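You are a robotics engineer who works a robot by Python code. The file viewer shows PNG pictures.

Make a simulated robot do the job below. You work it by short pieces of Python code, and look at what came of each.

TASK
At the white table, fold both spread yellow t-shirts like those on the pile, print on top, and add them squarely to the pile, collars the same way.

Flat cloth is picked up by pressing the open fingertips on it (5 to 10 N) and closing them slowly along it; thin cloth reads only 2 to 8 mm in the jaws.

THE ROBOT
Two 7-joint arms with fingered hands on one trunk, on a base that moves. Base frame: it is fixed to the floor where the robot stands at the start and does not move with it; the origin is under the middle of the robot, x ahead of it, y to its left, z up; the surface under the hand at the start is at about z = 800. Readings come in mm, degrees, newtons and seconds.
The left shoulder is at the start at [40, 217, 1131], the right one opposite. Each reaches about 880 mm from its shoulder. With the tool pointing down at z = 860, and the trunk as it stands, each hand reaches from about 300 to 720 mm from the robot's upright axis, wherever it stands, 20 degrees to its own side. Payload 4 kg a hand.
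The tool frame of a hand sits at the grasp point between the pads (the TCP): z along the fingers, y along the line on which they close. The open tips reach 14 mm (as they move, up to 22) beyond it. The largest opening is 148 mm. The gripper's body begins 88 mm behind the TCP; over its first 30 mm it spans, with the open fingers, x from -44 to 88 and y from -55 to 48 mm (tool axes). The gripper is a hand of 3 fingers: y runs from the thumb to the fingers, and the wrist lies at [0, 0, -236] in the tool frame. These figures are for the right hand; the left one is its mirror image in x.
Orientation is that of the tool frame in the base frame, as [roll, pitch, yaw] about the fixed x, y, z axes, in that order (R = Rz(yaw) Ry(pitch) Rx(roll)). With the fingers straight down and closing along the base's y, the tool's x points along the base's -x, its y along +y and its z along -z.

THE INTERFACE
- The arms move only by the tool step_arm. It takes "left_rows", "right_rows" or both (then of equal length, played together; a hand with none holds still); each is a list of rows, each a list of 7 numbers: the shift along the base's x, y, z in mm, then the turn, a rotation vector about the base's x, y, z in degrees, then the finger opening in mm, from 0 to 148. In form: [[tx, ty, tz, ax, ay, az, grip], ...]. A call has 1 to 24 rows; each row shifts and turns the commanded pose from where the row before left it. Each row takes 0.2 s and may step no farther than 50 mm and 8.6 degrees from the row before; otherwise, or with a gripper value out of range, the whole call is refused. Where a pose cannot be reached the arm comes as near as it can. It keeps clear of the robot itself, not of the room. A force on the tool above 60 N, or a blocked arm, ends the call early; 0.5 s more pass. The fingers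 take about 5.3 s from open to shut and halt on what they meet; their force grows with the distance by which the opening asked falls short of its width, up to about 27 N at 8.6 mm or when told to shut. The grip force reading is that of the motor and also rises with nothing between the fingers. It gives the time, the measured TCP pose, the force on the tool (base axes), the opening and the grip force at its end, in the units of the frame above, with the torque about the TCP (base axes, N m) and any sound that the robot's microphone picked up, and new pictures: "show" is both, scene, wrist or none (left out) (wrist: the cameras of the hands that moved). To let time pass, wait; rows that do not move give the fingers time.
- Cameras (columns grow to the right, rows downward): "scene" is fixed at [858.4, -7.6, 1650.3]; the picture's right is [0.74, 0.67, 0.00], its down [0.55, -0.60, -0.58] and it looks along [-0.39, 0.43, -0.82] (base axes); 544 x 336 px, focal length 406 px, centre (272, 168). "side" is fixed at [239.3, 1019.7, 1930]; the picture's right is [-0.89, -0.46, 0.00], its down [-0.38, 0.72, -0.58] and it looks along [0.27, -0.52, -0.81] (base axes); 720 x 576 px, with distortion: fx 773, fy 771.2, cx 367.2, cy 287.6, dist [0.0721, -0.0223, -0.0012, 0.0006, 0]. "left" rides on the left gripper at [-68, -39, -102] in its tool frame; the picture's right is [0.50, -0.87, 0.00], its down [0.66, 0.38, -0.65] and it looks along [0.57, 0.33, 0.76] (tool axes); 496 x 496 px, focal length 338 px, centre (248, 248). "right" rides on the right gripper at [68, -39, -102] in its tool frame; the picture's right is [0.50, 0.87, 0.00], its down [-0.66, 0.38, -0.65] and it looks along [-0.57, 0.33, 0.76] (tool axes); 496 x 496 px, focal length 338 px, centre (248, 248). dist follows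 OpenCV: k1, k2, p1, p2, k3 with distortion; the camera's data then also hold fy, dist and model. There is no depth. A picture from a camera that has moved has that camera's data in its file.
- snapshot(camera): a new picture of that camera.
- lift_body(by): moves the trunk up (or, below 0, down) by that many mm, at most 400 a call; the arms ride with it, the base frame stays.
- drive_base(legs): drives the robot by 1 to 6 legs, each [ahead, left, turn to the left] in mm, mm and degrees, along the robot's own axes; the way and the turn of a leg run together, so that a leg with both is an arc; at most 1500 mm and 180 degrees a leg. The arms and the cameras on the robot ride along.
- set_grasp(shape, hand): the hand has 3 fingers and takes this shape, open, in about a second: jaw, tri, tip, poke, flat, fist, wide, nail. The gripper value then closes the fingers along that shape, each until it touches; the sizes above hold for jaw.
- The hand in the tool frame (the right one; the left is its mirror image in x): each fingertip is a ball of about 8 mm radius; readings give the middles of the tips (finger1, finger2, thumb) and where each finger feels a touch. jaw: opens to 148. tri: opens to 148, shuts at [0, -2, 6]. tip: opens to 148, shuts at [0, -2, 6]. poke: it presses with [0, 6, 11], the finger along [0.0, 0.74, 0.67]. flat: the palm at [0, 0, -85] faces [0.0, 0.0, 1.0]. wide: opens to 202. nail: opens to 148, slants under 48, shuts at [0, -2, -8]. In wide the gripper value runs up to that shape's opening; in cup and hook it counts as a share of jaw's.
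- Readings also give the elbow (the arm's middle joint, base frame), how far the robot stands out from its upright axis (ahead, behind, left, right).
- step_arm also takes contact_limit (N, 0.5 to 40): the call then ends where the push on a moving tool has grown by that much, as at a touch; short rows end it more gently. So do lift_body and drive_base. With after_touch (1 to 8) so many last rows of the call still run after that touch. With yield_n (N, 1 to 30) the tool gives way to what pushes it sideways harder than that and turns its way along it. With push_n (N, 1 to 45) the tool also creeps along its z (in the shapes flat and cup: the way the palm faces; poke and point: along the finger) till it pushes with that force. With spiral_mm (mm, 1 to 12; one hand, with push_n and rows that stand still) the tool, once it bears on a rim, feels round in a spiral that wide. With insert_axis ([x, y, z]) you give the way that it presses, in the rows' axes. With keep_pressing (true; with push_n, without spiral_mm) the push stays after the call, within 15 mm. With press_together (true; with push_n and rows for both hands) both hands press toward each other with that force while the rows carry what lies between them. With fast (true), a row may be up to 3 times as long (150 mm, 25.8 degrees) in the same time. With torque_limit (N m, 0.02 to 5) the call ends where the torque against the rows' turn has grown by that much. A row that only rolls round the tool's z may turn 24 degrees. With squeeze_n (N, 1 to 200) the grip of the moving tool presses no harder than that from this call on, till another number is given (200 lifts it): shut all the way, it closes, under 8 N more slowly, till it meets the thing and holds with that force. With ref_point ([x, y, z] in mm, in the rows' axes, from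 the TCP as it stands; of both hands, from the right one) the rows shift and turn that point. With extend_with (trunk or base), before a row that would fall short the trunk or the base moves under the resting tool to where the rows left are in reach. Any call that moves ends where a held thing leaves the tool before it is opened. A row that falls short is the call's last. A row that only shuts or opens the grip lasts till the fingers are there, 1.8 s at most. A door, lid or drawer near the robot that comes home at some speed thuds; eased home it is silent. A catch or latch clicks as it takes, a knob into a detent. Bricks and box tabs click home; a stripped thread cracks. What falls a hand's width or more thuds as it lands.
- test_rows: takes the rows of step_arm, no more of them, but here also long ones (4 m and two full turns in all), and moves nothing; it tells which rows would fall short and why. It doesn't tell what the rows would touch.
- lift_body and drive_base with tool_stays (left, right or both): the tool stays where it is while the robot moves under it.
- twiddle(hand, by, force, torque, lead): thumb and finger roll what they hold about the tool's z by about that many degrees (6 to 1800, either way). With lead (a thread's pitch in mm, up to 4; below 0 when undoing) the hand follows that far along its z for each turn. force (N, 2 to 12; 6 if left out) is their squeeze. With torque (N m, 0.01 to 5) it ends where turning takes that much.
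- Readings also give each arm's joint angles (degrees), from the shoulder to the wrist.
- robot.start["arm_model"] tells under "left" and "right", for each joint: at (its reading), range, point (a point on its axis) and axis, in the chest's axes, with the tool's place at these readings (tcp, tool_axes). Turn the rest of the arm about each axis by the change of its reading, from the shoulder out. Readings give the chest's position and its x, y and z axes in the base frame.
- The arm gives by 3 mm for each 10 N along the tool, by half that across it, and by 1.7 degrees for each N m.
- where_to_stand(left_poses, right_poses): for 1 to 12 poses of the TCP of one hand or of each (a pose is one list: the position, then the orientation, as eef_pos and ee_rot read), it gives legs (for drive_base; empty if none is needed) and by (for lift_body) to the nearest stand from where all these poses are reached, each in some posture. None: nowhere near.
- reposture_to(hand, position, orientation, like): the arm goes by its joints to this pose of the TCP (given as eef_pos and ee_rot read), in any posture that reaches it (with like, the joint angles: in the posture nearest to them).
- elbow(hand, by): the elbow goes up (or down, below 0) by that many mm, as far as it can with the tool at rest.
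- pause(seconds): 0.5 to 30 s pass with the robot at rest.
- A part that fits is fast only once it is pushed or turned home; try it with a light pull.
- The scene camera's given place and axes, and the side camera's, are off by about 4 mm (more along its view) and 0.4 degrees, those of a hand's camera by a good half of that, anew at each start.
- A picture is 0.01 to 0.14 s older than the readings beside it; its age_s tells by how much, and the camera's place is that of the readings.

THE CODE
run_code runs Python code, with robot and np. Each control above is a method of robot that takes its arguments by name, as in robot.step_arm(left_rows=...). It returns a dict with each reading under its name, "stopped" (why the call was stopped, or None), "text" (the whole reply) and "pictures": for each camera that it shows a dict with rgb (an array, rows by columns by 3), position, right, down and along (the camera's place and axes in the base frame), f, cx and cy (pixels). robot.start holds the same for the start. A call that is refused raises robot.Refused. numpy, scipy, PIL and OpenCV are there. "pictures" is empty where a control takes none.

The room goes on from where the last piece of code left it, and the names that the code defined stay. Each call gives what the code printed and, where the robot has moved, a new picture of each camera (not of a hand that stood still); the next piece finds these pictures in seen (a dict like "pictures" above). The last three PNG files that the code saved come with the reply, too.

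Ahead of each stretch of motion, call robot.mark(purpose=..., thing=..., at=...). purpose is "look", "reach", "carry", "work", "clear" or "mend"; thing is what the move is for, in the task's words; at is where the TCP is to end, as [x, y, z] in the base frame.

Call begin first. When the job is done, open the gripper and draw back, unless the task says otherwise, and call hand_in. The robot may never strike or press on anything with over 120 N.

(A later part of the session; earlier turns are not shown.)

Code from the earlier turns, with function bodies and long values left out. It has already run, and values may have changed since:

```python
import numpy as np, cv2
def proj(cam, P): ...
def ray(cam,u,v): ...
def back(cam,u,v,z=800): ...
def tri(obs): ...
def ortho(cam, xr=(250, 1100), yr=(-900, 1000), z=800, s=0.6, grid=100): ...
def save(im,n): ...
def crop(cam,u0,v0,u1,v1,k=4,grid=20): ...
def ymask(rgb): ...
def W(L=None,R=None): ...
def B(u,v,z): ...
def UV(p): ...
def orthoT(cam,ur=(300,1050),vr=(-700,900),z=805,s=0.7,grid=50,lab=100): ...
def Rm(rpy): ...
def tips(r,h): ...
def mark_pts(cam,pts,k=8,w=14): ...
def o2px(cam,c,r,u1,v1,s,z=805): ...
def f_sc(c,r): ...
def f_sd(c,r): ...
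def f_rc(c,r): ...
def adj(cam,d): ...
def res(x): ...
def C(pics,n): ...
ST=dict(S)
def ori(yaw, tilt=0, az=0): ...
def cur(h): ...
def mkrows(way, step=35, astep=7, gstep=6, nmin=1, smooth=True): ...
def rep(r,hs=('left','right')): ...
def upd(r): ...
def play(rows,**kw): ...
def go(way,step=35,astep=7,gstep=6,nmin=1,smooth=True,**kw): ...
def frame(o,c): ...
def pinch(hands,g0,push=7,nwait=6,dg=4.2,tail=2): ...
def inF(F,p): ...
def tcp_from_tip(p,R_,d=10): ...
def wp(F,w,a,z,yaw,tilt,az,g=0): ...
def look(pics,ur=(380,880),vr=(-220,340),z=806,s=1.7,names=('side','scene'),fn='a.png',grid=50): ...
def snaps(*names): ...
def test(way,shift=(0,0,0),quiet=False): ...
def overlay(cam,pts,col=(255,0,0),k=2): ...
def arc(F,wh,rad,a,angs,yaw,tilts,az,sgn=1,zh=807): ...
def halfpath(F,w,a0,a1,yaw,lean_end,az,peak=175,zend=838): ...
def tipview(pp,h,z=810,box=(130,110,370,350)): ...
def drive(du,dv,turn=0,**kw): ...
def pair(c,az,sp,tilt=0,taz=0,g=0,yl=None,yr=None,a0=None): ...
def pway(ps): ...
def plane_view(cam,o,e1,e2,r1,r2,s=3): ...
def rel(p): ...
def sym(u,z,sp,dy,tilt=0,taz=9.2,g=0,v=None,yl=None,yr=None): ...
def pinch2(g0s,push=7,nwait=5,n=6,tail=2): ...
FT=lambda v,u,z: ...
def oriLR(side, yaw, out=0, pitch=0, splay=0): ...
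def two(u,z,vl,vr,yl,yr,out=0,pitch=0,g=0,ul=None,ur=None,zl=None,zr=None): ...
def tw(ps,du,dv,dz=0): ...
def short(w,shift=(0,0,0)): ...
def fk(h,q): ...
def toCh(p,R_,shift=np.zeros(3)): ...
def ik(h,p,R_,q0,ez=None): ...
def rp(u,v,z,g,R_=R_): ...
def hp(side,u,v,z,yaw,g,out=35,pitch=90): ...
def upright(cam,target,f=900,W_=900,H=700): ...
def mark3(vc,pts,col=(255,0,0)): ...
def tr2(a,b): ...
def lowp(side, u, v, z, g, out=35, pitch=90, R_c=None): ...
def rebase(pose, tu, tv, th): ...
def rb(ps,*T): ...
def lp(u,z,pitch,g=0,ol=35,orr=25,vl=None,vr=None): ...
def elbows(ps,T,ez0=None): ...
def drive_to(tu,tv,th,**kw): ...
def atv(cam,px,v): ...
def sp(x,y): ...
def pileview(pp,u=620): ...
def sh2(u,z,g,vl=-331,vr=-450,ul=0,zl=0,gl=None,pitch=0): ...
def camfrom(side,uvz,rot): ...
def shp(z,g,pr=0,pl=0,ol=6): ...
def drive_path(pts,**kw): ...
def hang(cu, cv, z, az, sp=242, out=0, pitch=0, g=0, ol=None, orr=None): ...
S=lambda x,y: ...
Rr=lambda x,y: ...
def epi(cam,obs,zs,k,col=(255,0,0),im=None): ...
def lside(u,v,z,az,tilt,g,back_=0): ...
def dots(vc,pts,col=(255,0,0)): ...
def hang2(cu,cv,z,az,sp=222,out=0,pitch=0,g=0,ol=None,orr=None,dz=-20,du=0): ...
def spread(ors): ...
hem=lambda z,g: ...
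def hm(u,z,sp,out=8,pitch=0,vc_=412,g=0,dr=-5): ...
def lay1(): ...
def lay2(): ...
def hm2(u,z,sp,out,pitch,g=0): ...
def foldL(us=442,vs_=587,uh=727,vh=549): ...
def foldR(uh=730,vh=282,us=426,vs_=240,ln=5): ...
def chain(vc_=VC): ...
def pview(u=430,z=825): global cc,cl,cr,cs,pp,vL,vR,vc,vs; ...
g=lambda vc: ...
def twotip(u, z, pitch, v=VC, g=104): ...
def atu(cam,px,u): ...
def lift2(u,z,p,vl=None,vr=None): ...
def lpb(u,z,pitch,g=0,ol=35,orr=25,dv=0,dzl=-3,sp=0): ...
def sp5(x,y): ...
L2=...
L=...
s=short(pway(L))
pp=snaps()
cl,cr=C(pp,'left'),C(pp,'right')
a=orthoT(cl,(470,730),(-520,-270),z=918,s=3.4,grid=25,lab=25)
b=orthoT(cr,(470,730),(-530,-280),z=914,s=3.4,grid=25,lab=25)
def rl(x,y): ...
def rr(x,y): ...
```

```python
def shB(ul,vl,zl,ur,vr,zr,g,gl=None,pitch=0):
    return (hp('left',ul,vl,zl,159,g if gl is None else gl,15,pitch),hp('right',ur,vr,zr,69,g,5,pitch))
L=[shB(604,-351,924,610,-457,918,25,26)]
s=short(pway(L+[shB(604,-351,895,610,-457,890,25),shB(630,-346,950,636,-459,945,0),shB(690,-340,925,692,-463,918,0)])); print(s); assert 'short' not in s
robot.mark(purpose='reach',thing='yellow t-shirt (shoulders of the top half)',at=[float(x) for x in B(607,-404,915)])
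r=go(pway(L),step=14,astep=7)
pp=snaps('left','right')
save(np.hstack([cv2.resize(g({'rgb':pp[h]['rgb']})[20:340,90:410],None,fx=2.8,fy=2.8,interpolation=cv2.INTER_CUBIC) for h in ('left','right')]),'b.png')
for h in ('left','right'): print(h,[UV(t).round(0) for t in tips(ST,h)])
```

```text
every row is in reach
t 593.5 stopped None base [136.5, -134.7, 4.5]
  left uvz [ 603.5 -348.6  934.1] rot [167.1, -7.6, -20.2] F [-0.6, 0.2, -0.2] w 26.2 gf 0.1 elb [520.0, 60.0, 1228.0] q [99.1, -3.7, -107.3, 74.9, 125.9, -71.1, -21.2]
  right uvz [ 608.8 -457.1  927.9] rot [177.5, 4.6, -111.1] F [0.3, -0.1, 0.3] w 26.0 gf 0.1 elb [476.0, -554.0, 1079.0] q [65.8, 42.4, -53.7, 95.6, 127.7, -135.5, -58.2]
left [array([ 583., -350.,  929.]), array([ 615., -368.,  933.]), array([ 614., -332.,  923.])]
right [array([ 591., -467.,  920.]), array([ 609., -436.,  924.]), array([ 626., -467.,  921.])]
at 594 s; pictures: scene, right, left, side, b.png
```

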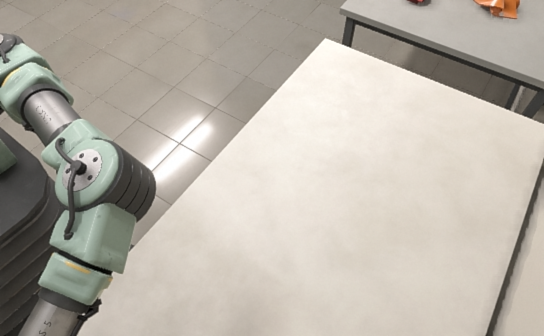

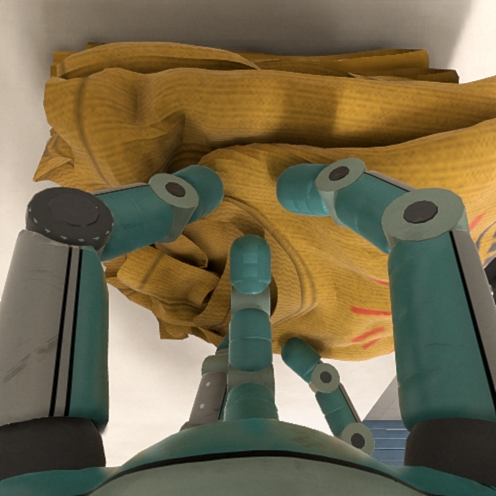

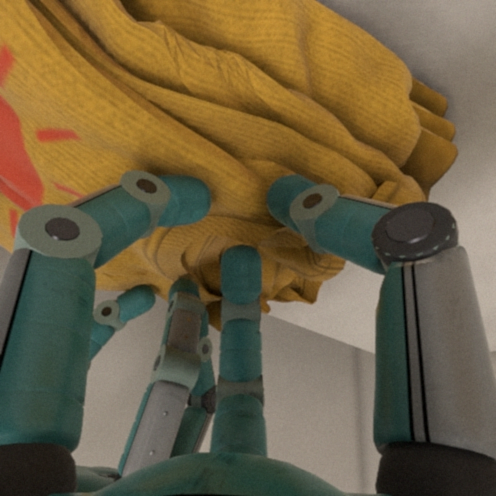

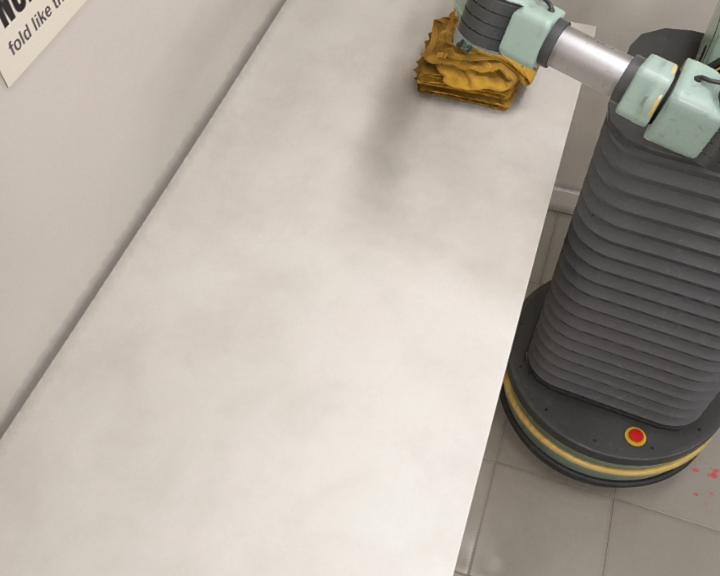

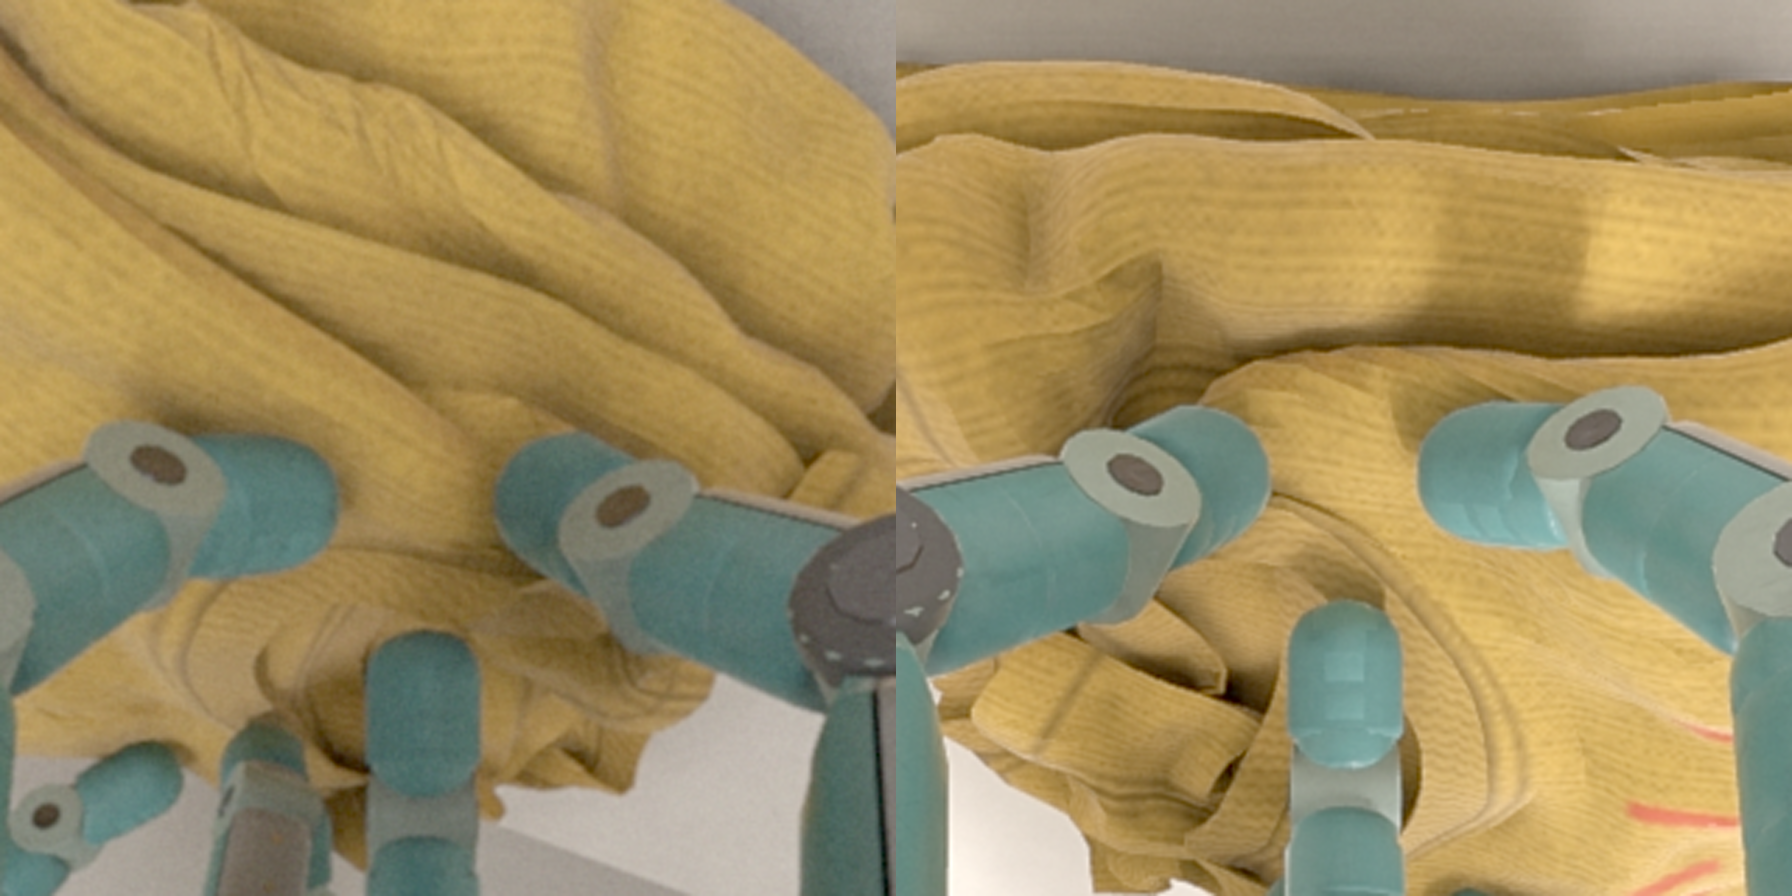

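```python
go(pway([shB(603,-352.5,907,609,-456.5,901,26,26)]),step=9)
r=pinch2({'left':26,'right':26},push=4.5,nwait=6)
pp=snaps('left','right')
save(np.hstack([cv2.resize(g({'rgb':pp[h]['rgb']})[20:340,90:410],None,fx=2.8,fy=2.8,interpolation=cv2.INTER_CUBIC) for h in ('left','right')]),'b.png')
for h in ('left','right'): print(h,[UV(t).round(0) for t in tips(ST,h)])
```

```text
t 594.7 stopped None base [136.5, -134.7, 4.5]
  left uvz [ 603.  -350.4  916.7] rot [166.6, -7.3, -20.1] F [0.1, 0.6, 0.3] w 26.0 gf 0.1 elb [522.0, 58.0, 1215.0] q [97.0, -4.1, -107.6, 74.0, 124.4, -70.1, -21.8]
  right uvz [ 609.9 -457.3  911.5] rot [177.2, 4.2, -111.1] F [0.0, -0.6, 0.6] w 26.2 gf 0.1 elb [474.0, -550.0, 1068.0] q [63.7, 41.6, -53.1, 94.5, 125.3, -134.6, -59.9]
t 604.7 stopped None base [136.5, -134.7, 4.5]
  left uvz [ 602.7 -356.3  895.5] rot [166.6, -7.3, -20.1] F [0.0, 1.9, 3.3] w 10.5 gf 26.8 elb [522.0, 51.0, 1198.0] q [94.4, -5.4, -108.1, 72.0, 122.4, -69.1, -22.4]
  right uvz [ 609.5 -455.5  891.5] rot [177.2, 4.2, -111.1] F [1.3, -1.1, 4.5] w 9.5 gf 27.1 elb [470.0, -547.0, 1053.0] q [60.7, 40.9, -51.9, 94.1, 121.6, -133.0, -62.0]
left [array([ 596., -357.,  893.]), array([ 608., -367.,  895.]), array([ 607., -350.,  890.])]
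right [array([ 602., -459.,  888.]), array([ 611., -452.,  890.]), array([ 617., -460.,  886.])]
at 605 s; pictures: scene, right, left, side, b.png
```

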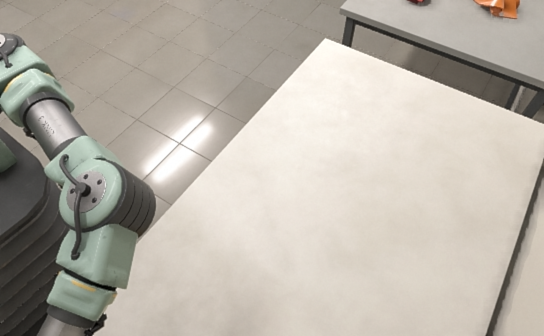

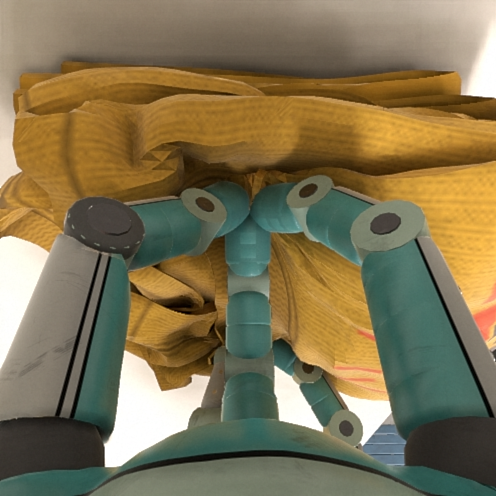

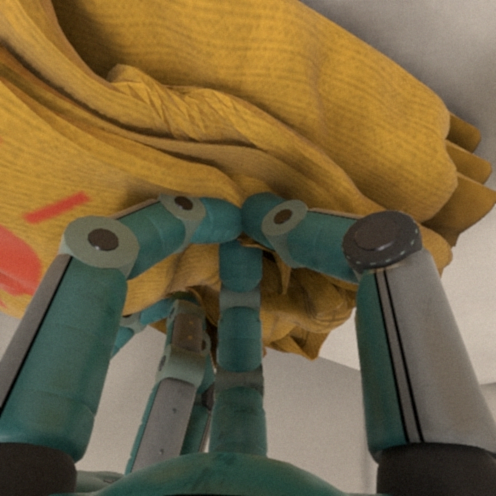

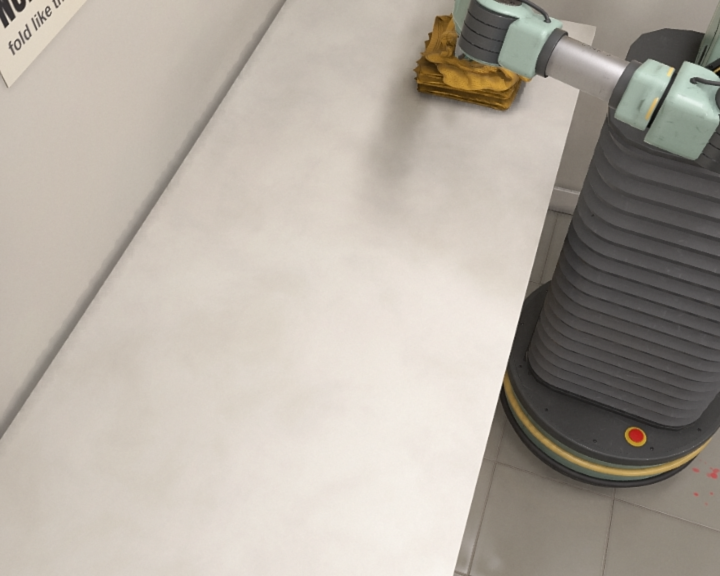

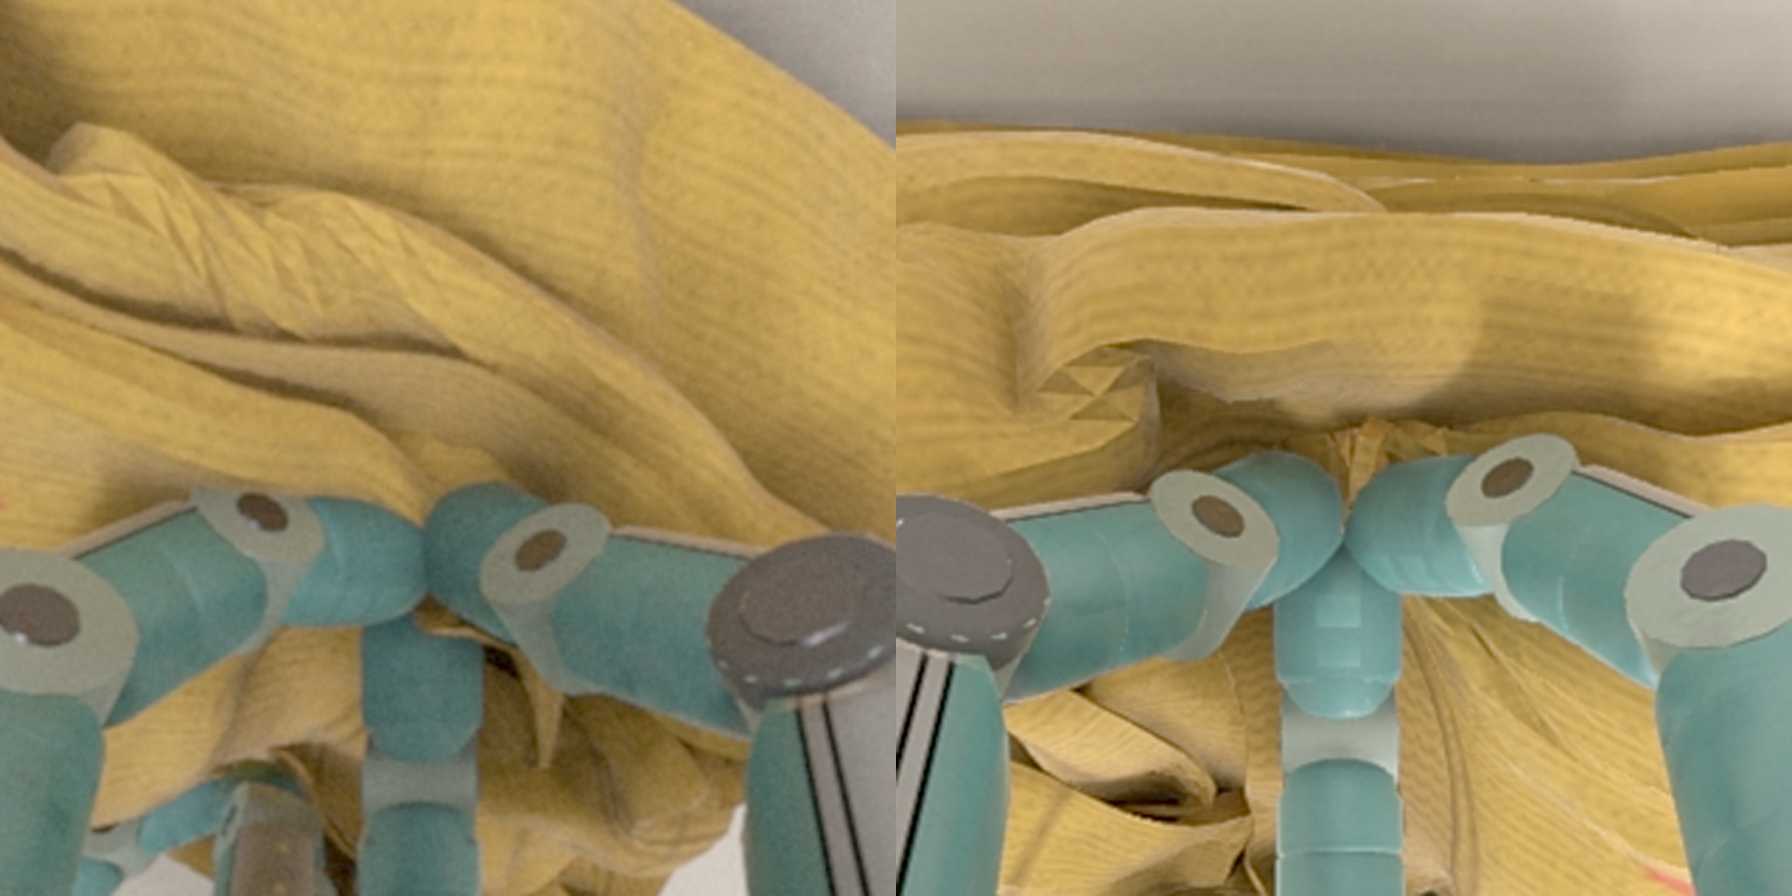

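```python
robot.mark(purpose='work',thing='yellow t-shirt (top half, roll the fold)',at=[float(x) for x in B(685,-402,925)])
r=go(pway([shB(604,-355,918,610,-456,914,0),shB(614,-352,942,620,-457,938,0)]),step=9)
pp=snaps()
save(np.hstack([cv2.resize(g({'rgb':pp[h]['rgb']})[0:400,40:460],None,fx=2.3,fy=2.3,interpolation=cv2.INTER_CUBIC) for h in ('left','right')]),'b.png')
save(cv2.resize(pp['side']['rgb'][0:130,400:560],None,fx=6,fy=6,interpolation=cv2.INTER_CUBIC),'a.png')
```

```text
t 606.7 stopped None base [136.5, -134.7, 4.5]
  left uvz [ 614.2 -349.5  950. ] rot [167.1, -7.4, -20.1] F [-0.3, -0.1, -0.7] w 10.5 gf 27.1 elb [520.0, 58.0, 1230.0] q [99.2, -4.0, -105.0, 71.7, 128.1, -75.1, -22.3]
  right uvz [ 620.  -457.7  946.5] rot [177.6, 4.0, -111.1] F [0.1, 0.1, -1.2] w 9.4 gf 27.0 elb [486.0, -548.0, 1098.0] q [70.3, 41.6, -56.7, 92.5, 130.1, -136.0, -58.4]
at 607 s; pictures: scene, right, left, side, b.png, a.png
```

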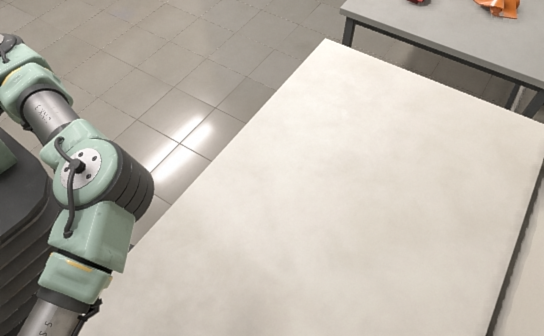

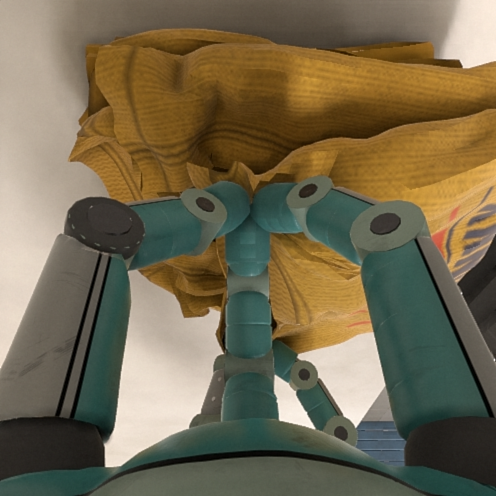

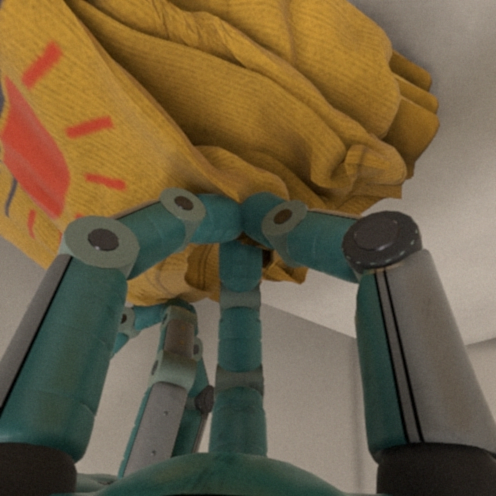

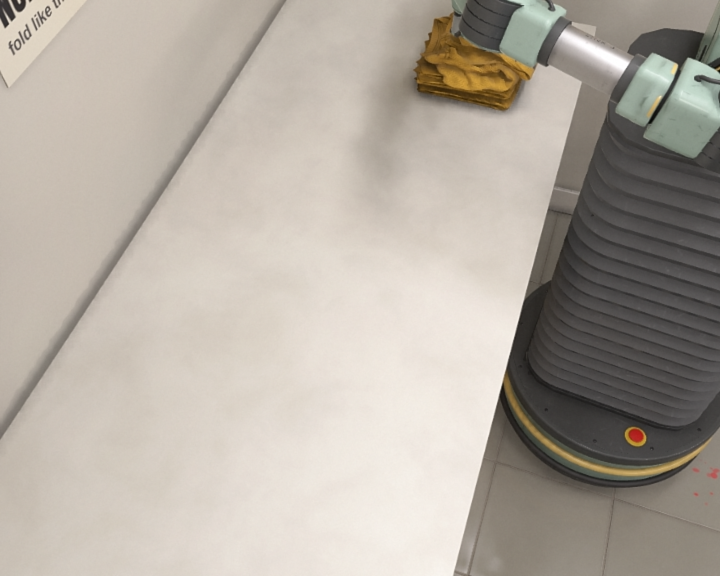

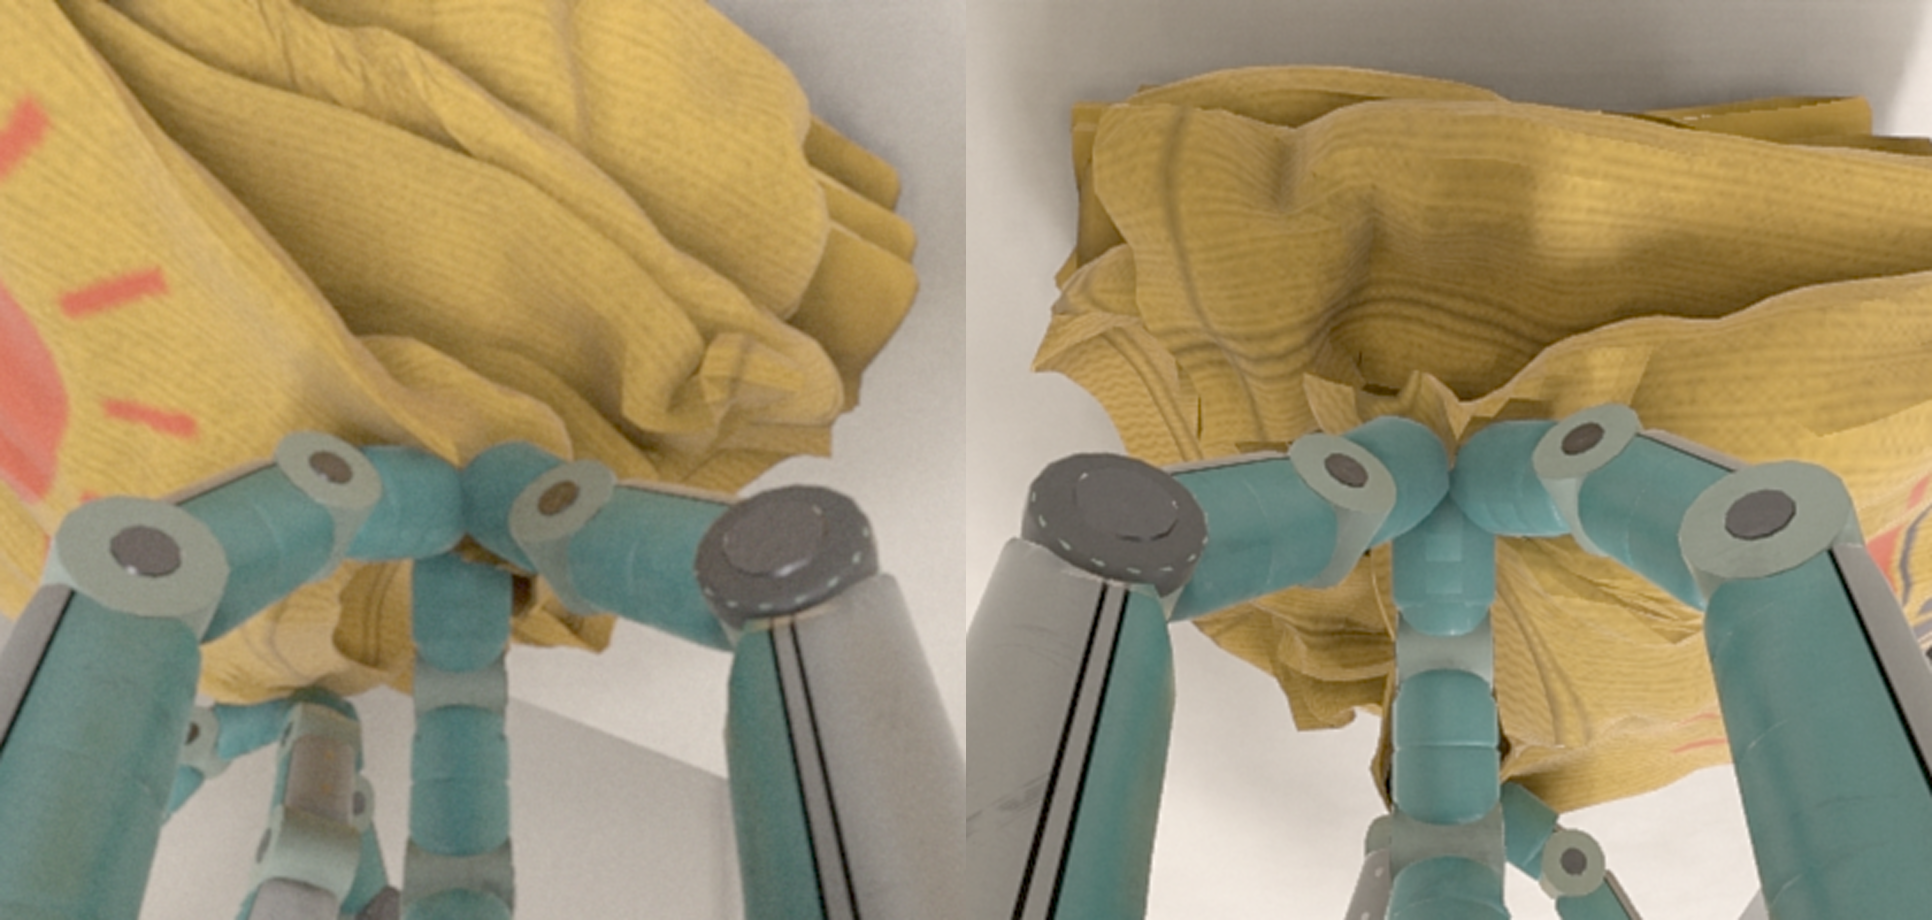

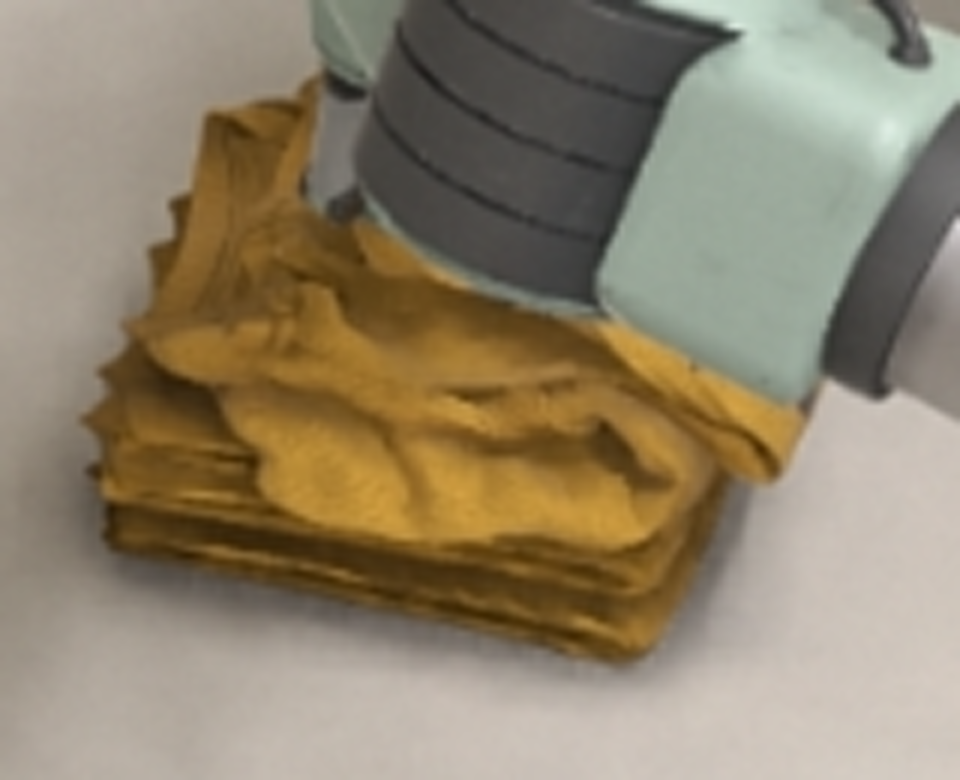

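```python
r=go(pway([shB(642,-348,950,647,-459,946,0),shB(670,-345,944,675,-460,940,0)]),step=8)
pp=snaps(); cl,cr,cs=C(pp,'left'),C(pp,'right'),C(pp,'side')
save(np.hstack([cv2.resize(g({'rgb':pp[h]['rgb']})[0:400],None,fx=1.95,fy=1.95,interpolation=cv2.INTER_CUBIC) for h in ('left','right')]),'b.png')
save(cv2.resize(pp['side']['rgb'][0:130,400:560],None,fx=6,fy=6,interpolation=cv2.INTER_CUBIC),'a.png')
```

```text
t 612.5 stopped None base [136.5, -134.7, 4.5]
  left uvz [ 670.1 -343.3  952.9] rot [166.9, -7.7, -20.1] F [-0.2, -0.2, -0.2] w 10.5 gf 27.2 elb [521.0, 43.0, 1211.0] q [95.9, -6.3, -101.7, 55.4, 131.8, -82.1, -33.0]
  right uvz [ 674.6 -460.9  949.6] rot [177.4, 4.5, -111.0] F [-0.6, 0.2, -0.6] w 9.4 gf 26.8 elb [511.0, -506.0, 1099.0] q [71.9, 33.7, -52.8, 76.2, 125.5, -139.2, -66.5]
at 613 s; pictures: scene, right, left, side, b.png, a.png
```

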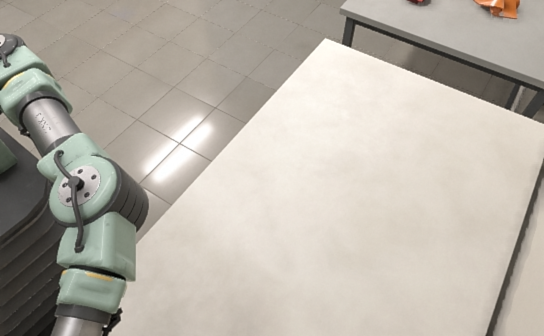

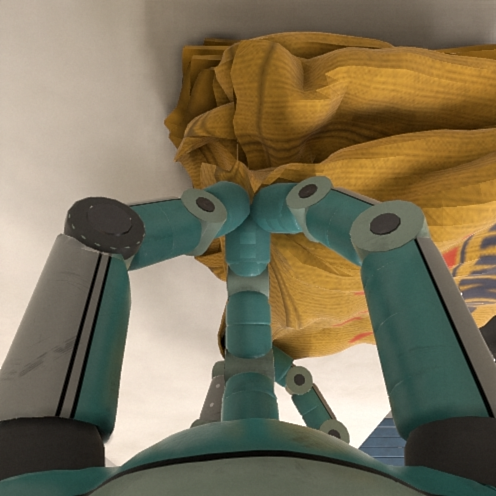

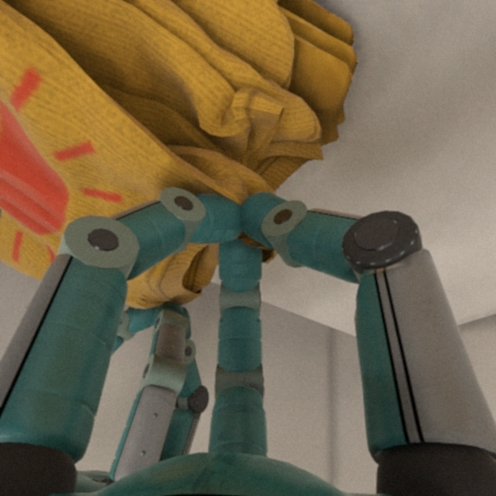

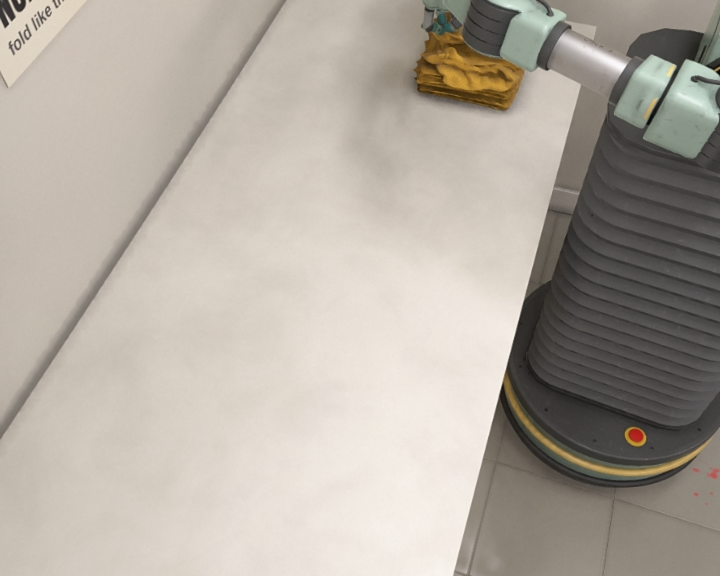

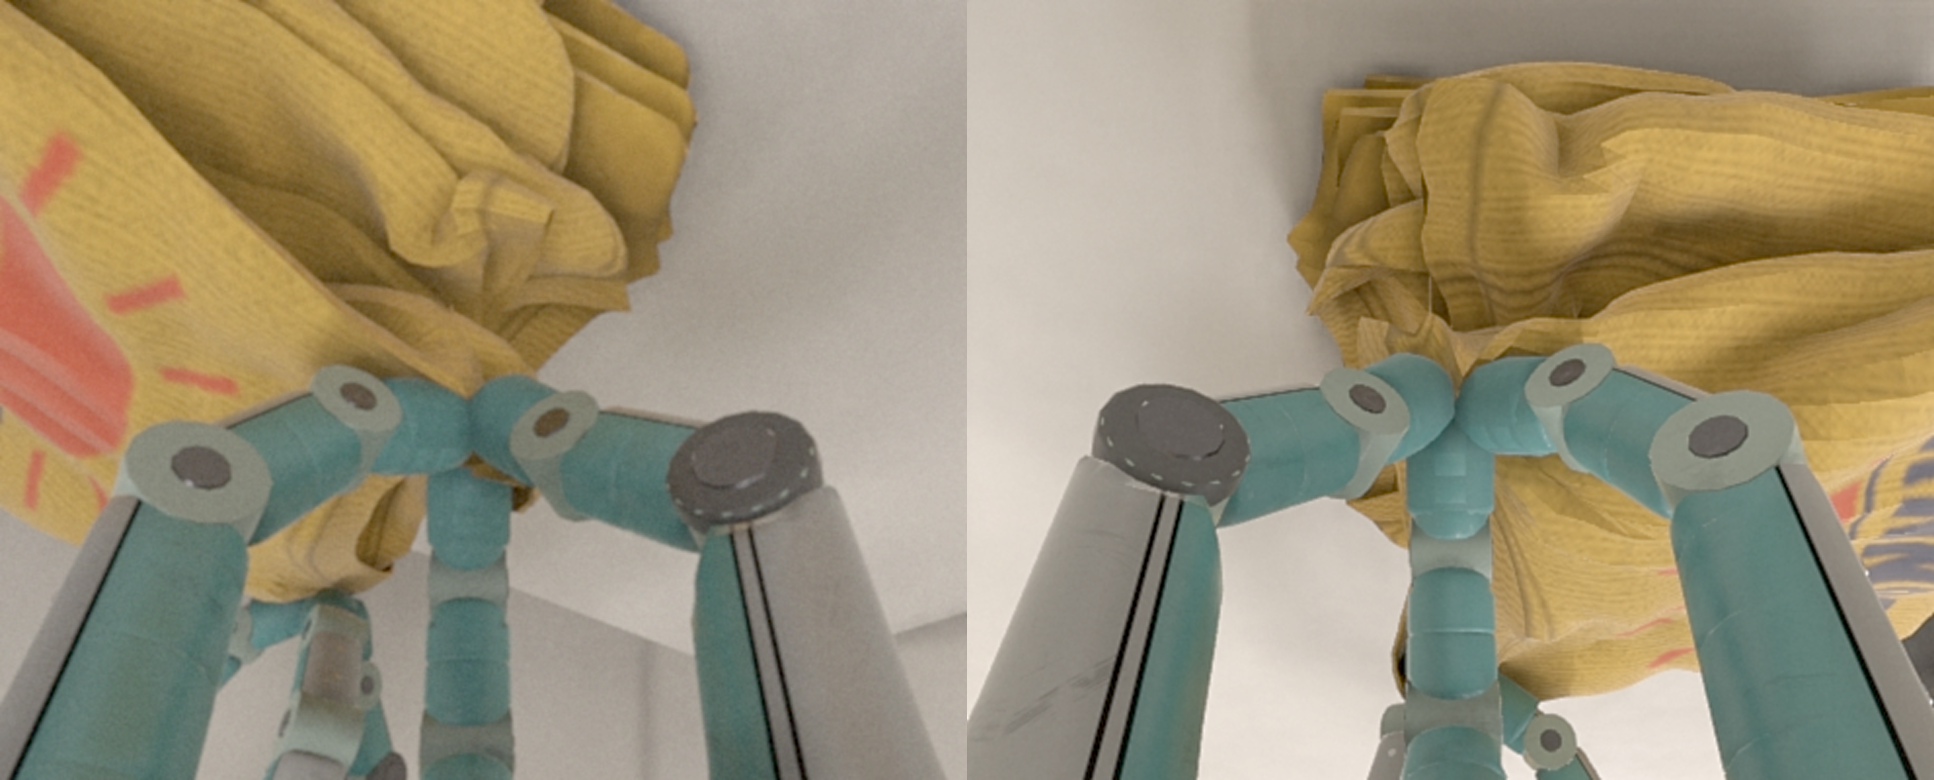

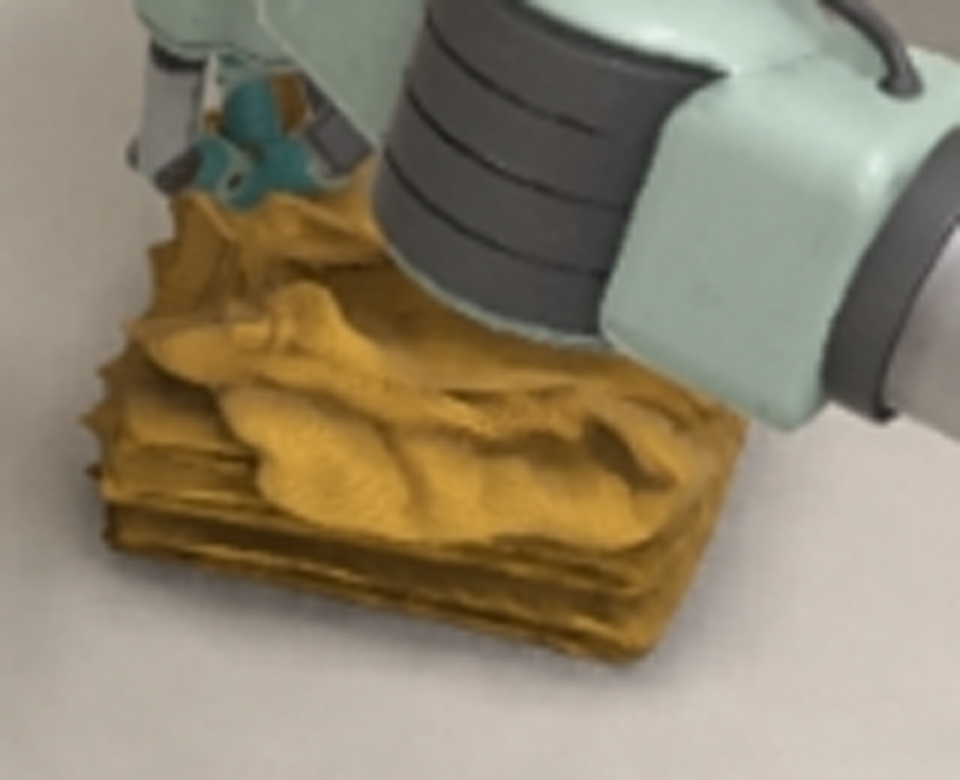

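```python
print('nose L',[atv(cs,np.array(p)/6+[400,0],-315) for p in ((722,418),(700,425))], 'A nose',atv(cs,np.array((690,495))/6+[400,0],-312),'pile',atv(cs,np.array((665,625))/6+[400,0],-310))
def rl(x,y): return (x/1.95,y/1.95)
def rr(x,y): return ((x-967)/1.95,y/1.95)
for nm,o in (('ray L2 out',[(cl,*rl(180,287)),(cr,*rr(1650,663))]),('ray L3 out',[(cl,*rl(235,387)),(cr,*rr(1615,637))])):
    X,e=tri(o); print(nm,UV(X).round(0),np.round(e,1))
for z in (915,925): print(z,'line L',UV(back(cl,*rl(2,412),z)).round(0),'sun top',UV(back(cl,*rl(132,400),z)).round(0),'line R',UV(back(cr,*rr(1885,455),z)).round(0))
```

```text
nose L [array([ 501., -315.,  910.]), array([ 507., -315.,  905.])] A nose [ 506. -312.  879.] pile [ 505. -310.  824.]
ray L2 out [ 609. -352.  940.] [0.5 0.5]
ray L3 out [ 624. -371.  942.] [0.7 0.7]
915 line L [ 560. -465.  915.] sun top [ 596. -432.  915.] line R [ 555. -423.  915.]
925 line L [ 566. -447.  925.] sun top [ 599. -416.  925.] line R [ 564. -432.  925.]
at 613 s; pictures: none, as the robot has not moved
```

```python
r=go(pway([shB(676,-344,928,681,-461,924,0),shB(677,-343,914,682,-462,910,0),shB(677,-343,915,682,-462,911,30)]),step=8,gstep=6,smooth=False)
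pp=snaps('left','right')
save(np.hstack([cv2.resize(g({'rgb':pp[h]['rgb']})[0:400],None,fx=1.95,fy=1.95,interpolation=cv2.INTER_CUBIC) for h in ('left','right')]),'b.png')
```

```text
t 619.1 stopped None base [136.5, -134.7, 4.5]
  left uvz [ 677.5 -340.3  924.5] rot [166.9, -7.5, -20.1] F [0.2, 1.0, 0.5] w 29.2 gf 0.1 elb [521.0, 39.0, 1195.0] q [93.4, -7.0, -103.8, 52.7, 131.0, -79.5, -36.4]
  right uvz [ 682.9 -463.4  921.3] rot [177.5, 4.5, -111.0] F [0.4, 0.4, -0.1] w 28.6 gf 0.0 elb [510.0, -496.0, 1079.0] q [68.3, 31.8, -49.8, 73.2, 119.0, -136.9, -71.6]
at 619 s; pictures: scene, right, left, side, b.png
```

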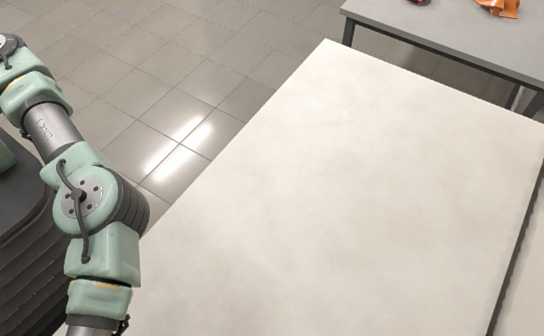

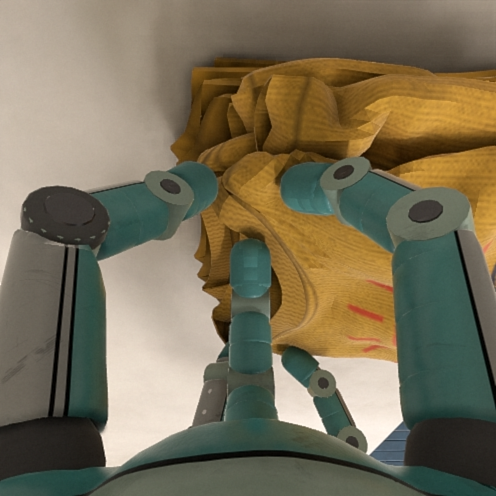

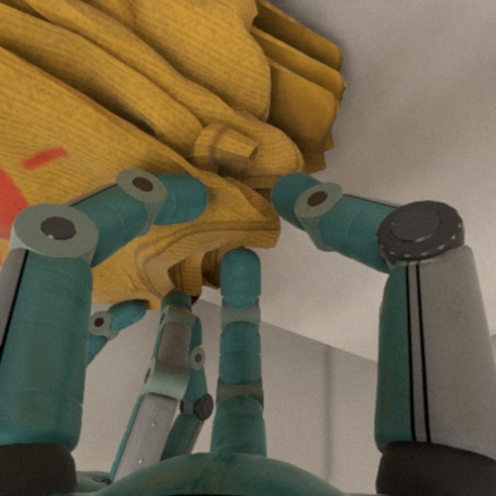

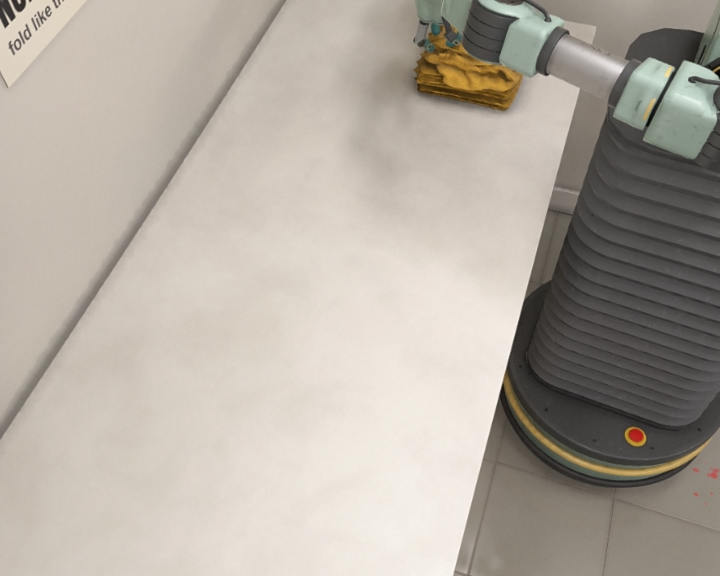

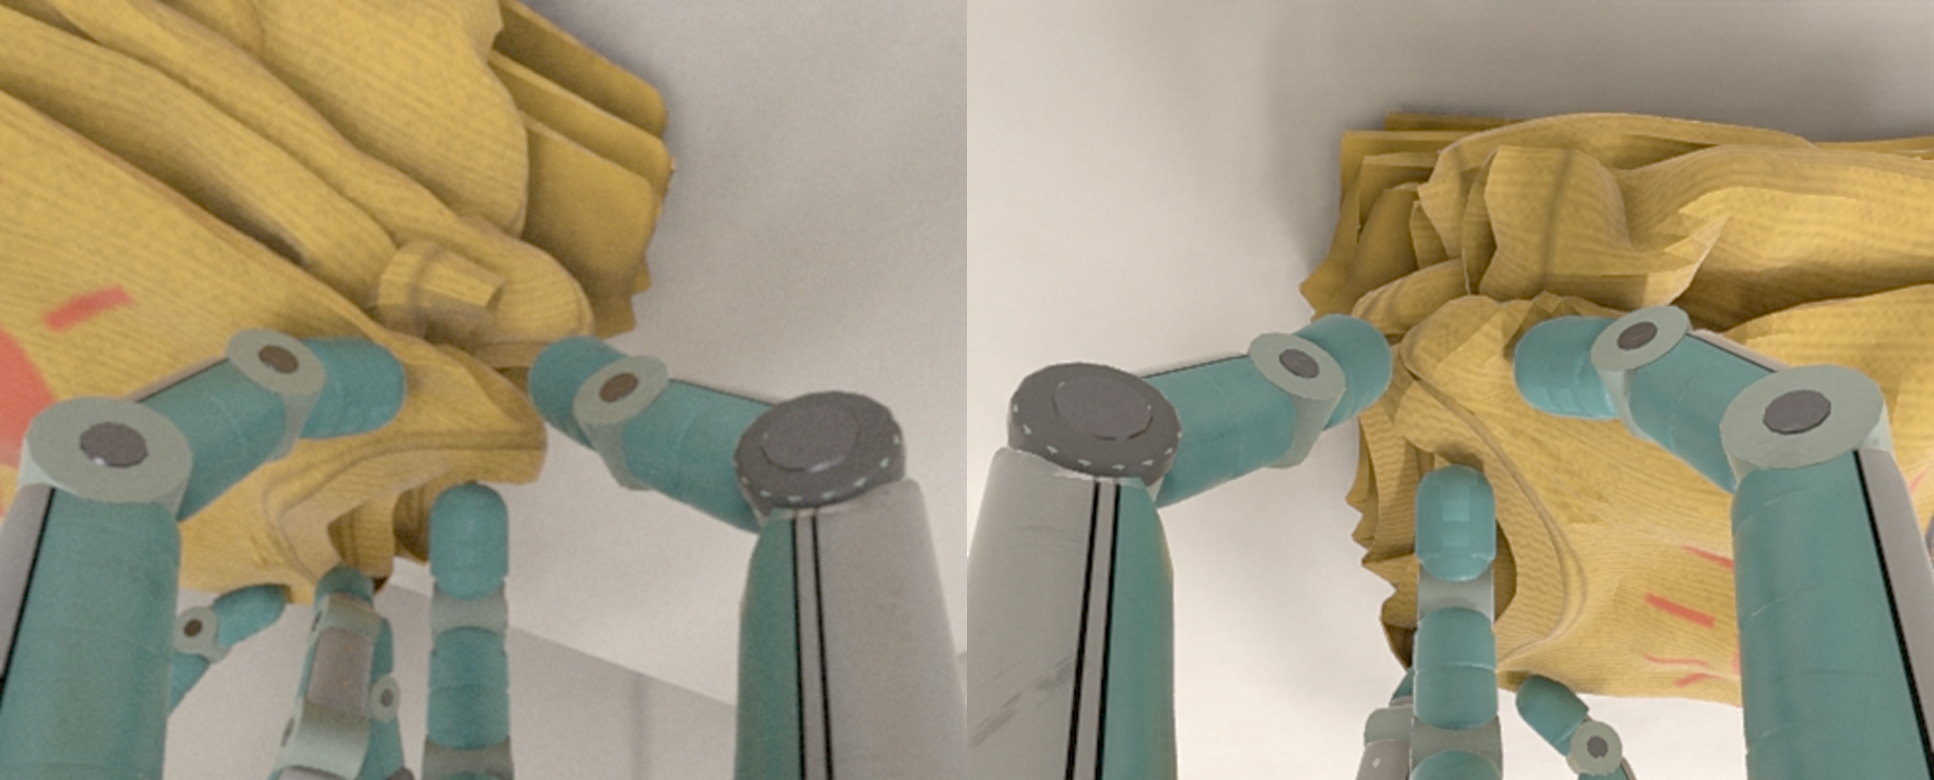

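```python
robot.mark(purpose='clear',thing='yellow t-shirt on the pile',at=[float(x) for x in B(600,-290,1070)])
L=[shB(677,-341,950,682,-462,946,36),shB(650,-320,1005,655,-458,1003,70),shB(600,-280,1060,610,-450,1060,110)]
s=short(pway(L)); print(s,elbows(L,(113,-155,-4.7))); assert 'short' not in s
r=go(pway(L),step=22,gstep=9)
pp=snaps(); cl,cr,cs=C(pp,'left'),C(pp,'right'),C(pp,'side')
a=orthoT(cl,(470,760),(-540,-260),z=915,s=3.0,grid=25,lab=25)
b=orthoT(cr,(470,760),(-540,-260),z=915,s=3.0,grid=25,lab=25)
save(np.hstack([a,b]),'c.png')
save(cv2.resize(pp['side']['rgb'][0:130,400:560],None,fx=6,fy=6,interpolation=cv2.INTER_CUBIC),'a.png')
```

```text
every row is in reach [-575, -600, -625]
t 621.7 stopped None base [136.5, -134.7, 4.5]
  left uvz [ 599.9 -277.3 1070. ] rot [167.0, -7.7, -20.1] F [0.4, 0.3, 0.0] w 110.7 gf 0.0 elb [496.0, 134.0, 1314.0] q [112.3, 8.2, -100.8, 85.0, 139.3, -83.0, -18.4]
  right uvz [ 610.1 -451.1 1069.9] rot [177.4, 4.2, -111.1] F [-0.1, -0.2, 0.2] w 106.6 gf 0.2 elb [491.0, -554.0, 1207.0] q [93.4, 43.4, -71.0, 90.9, 148.8, -137.7, -52.7]
at 622 s; pictures: scene, right, left, side, c.png, a.png
```

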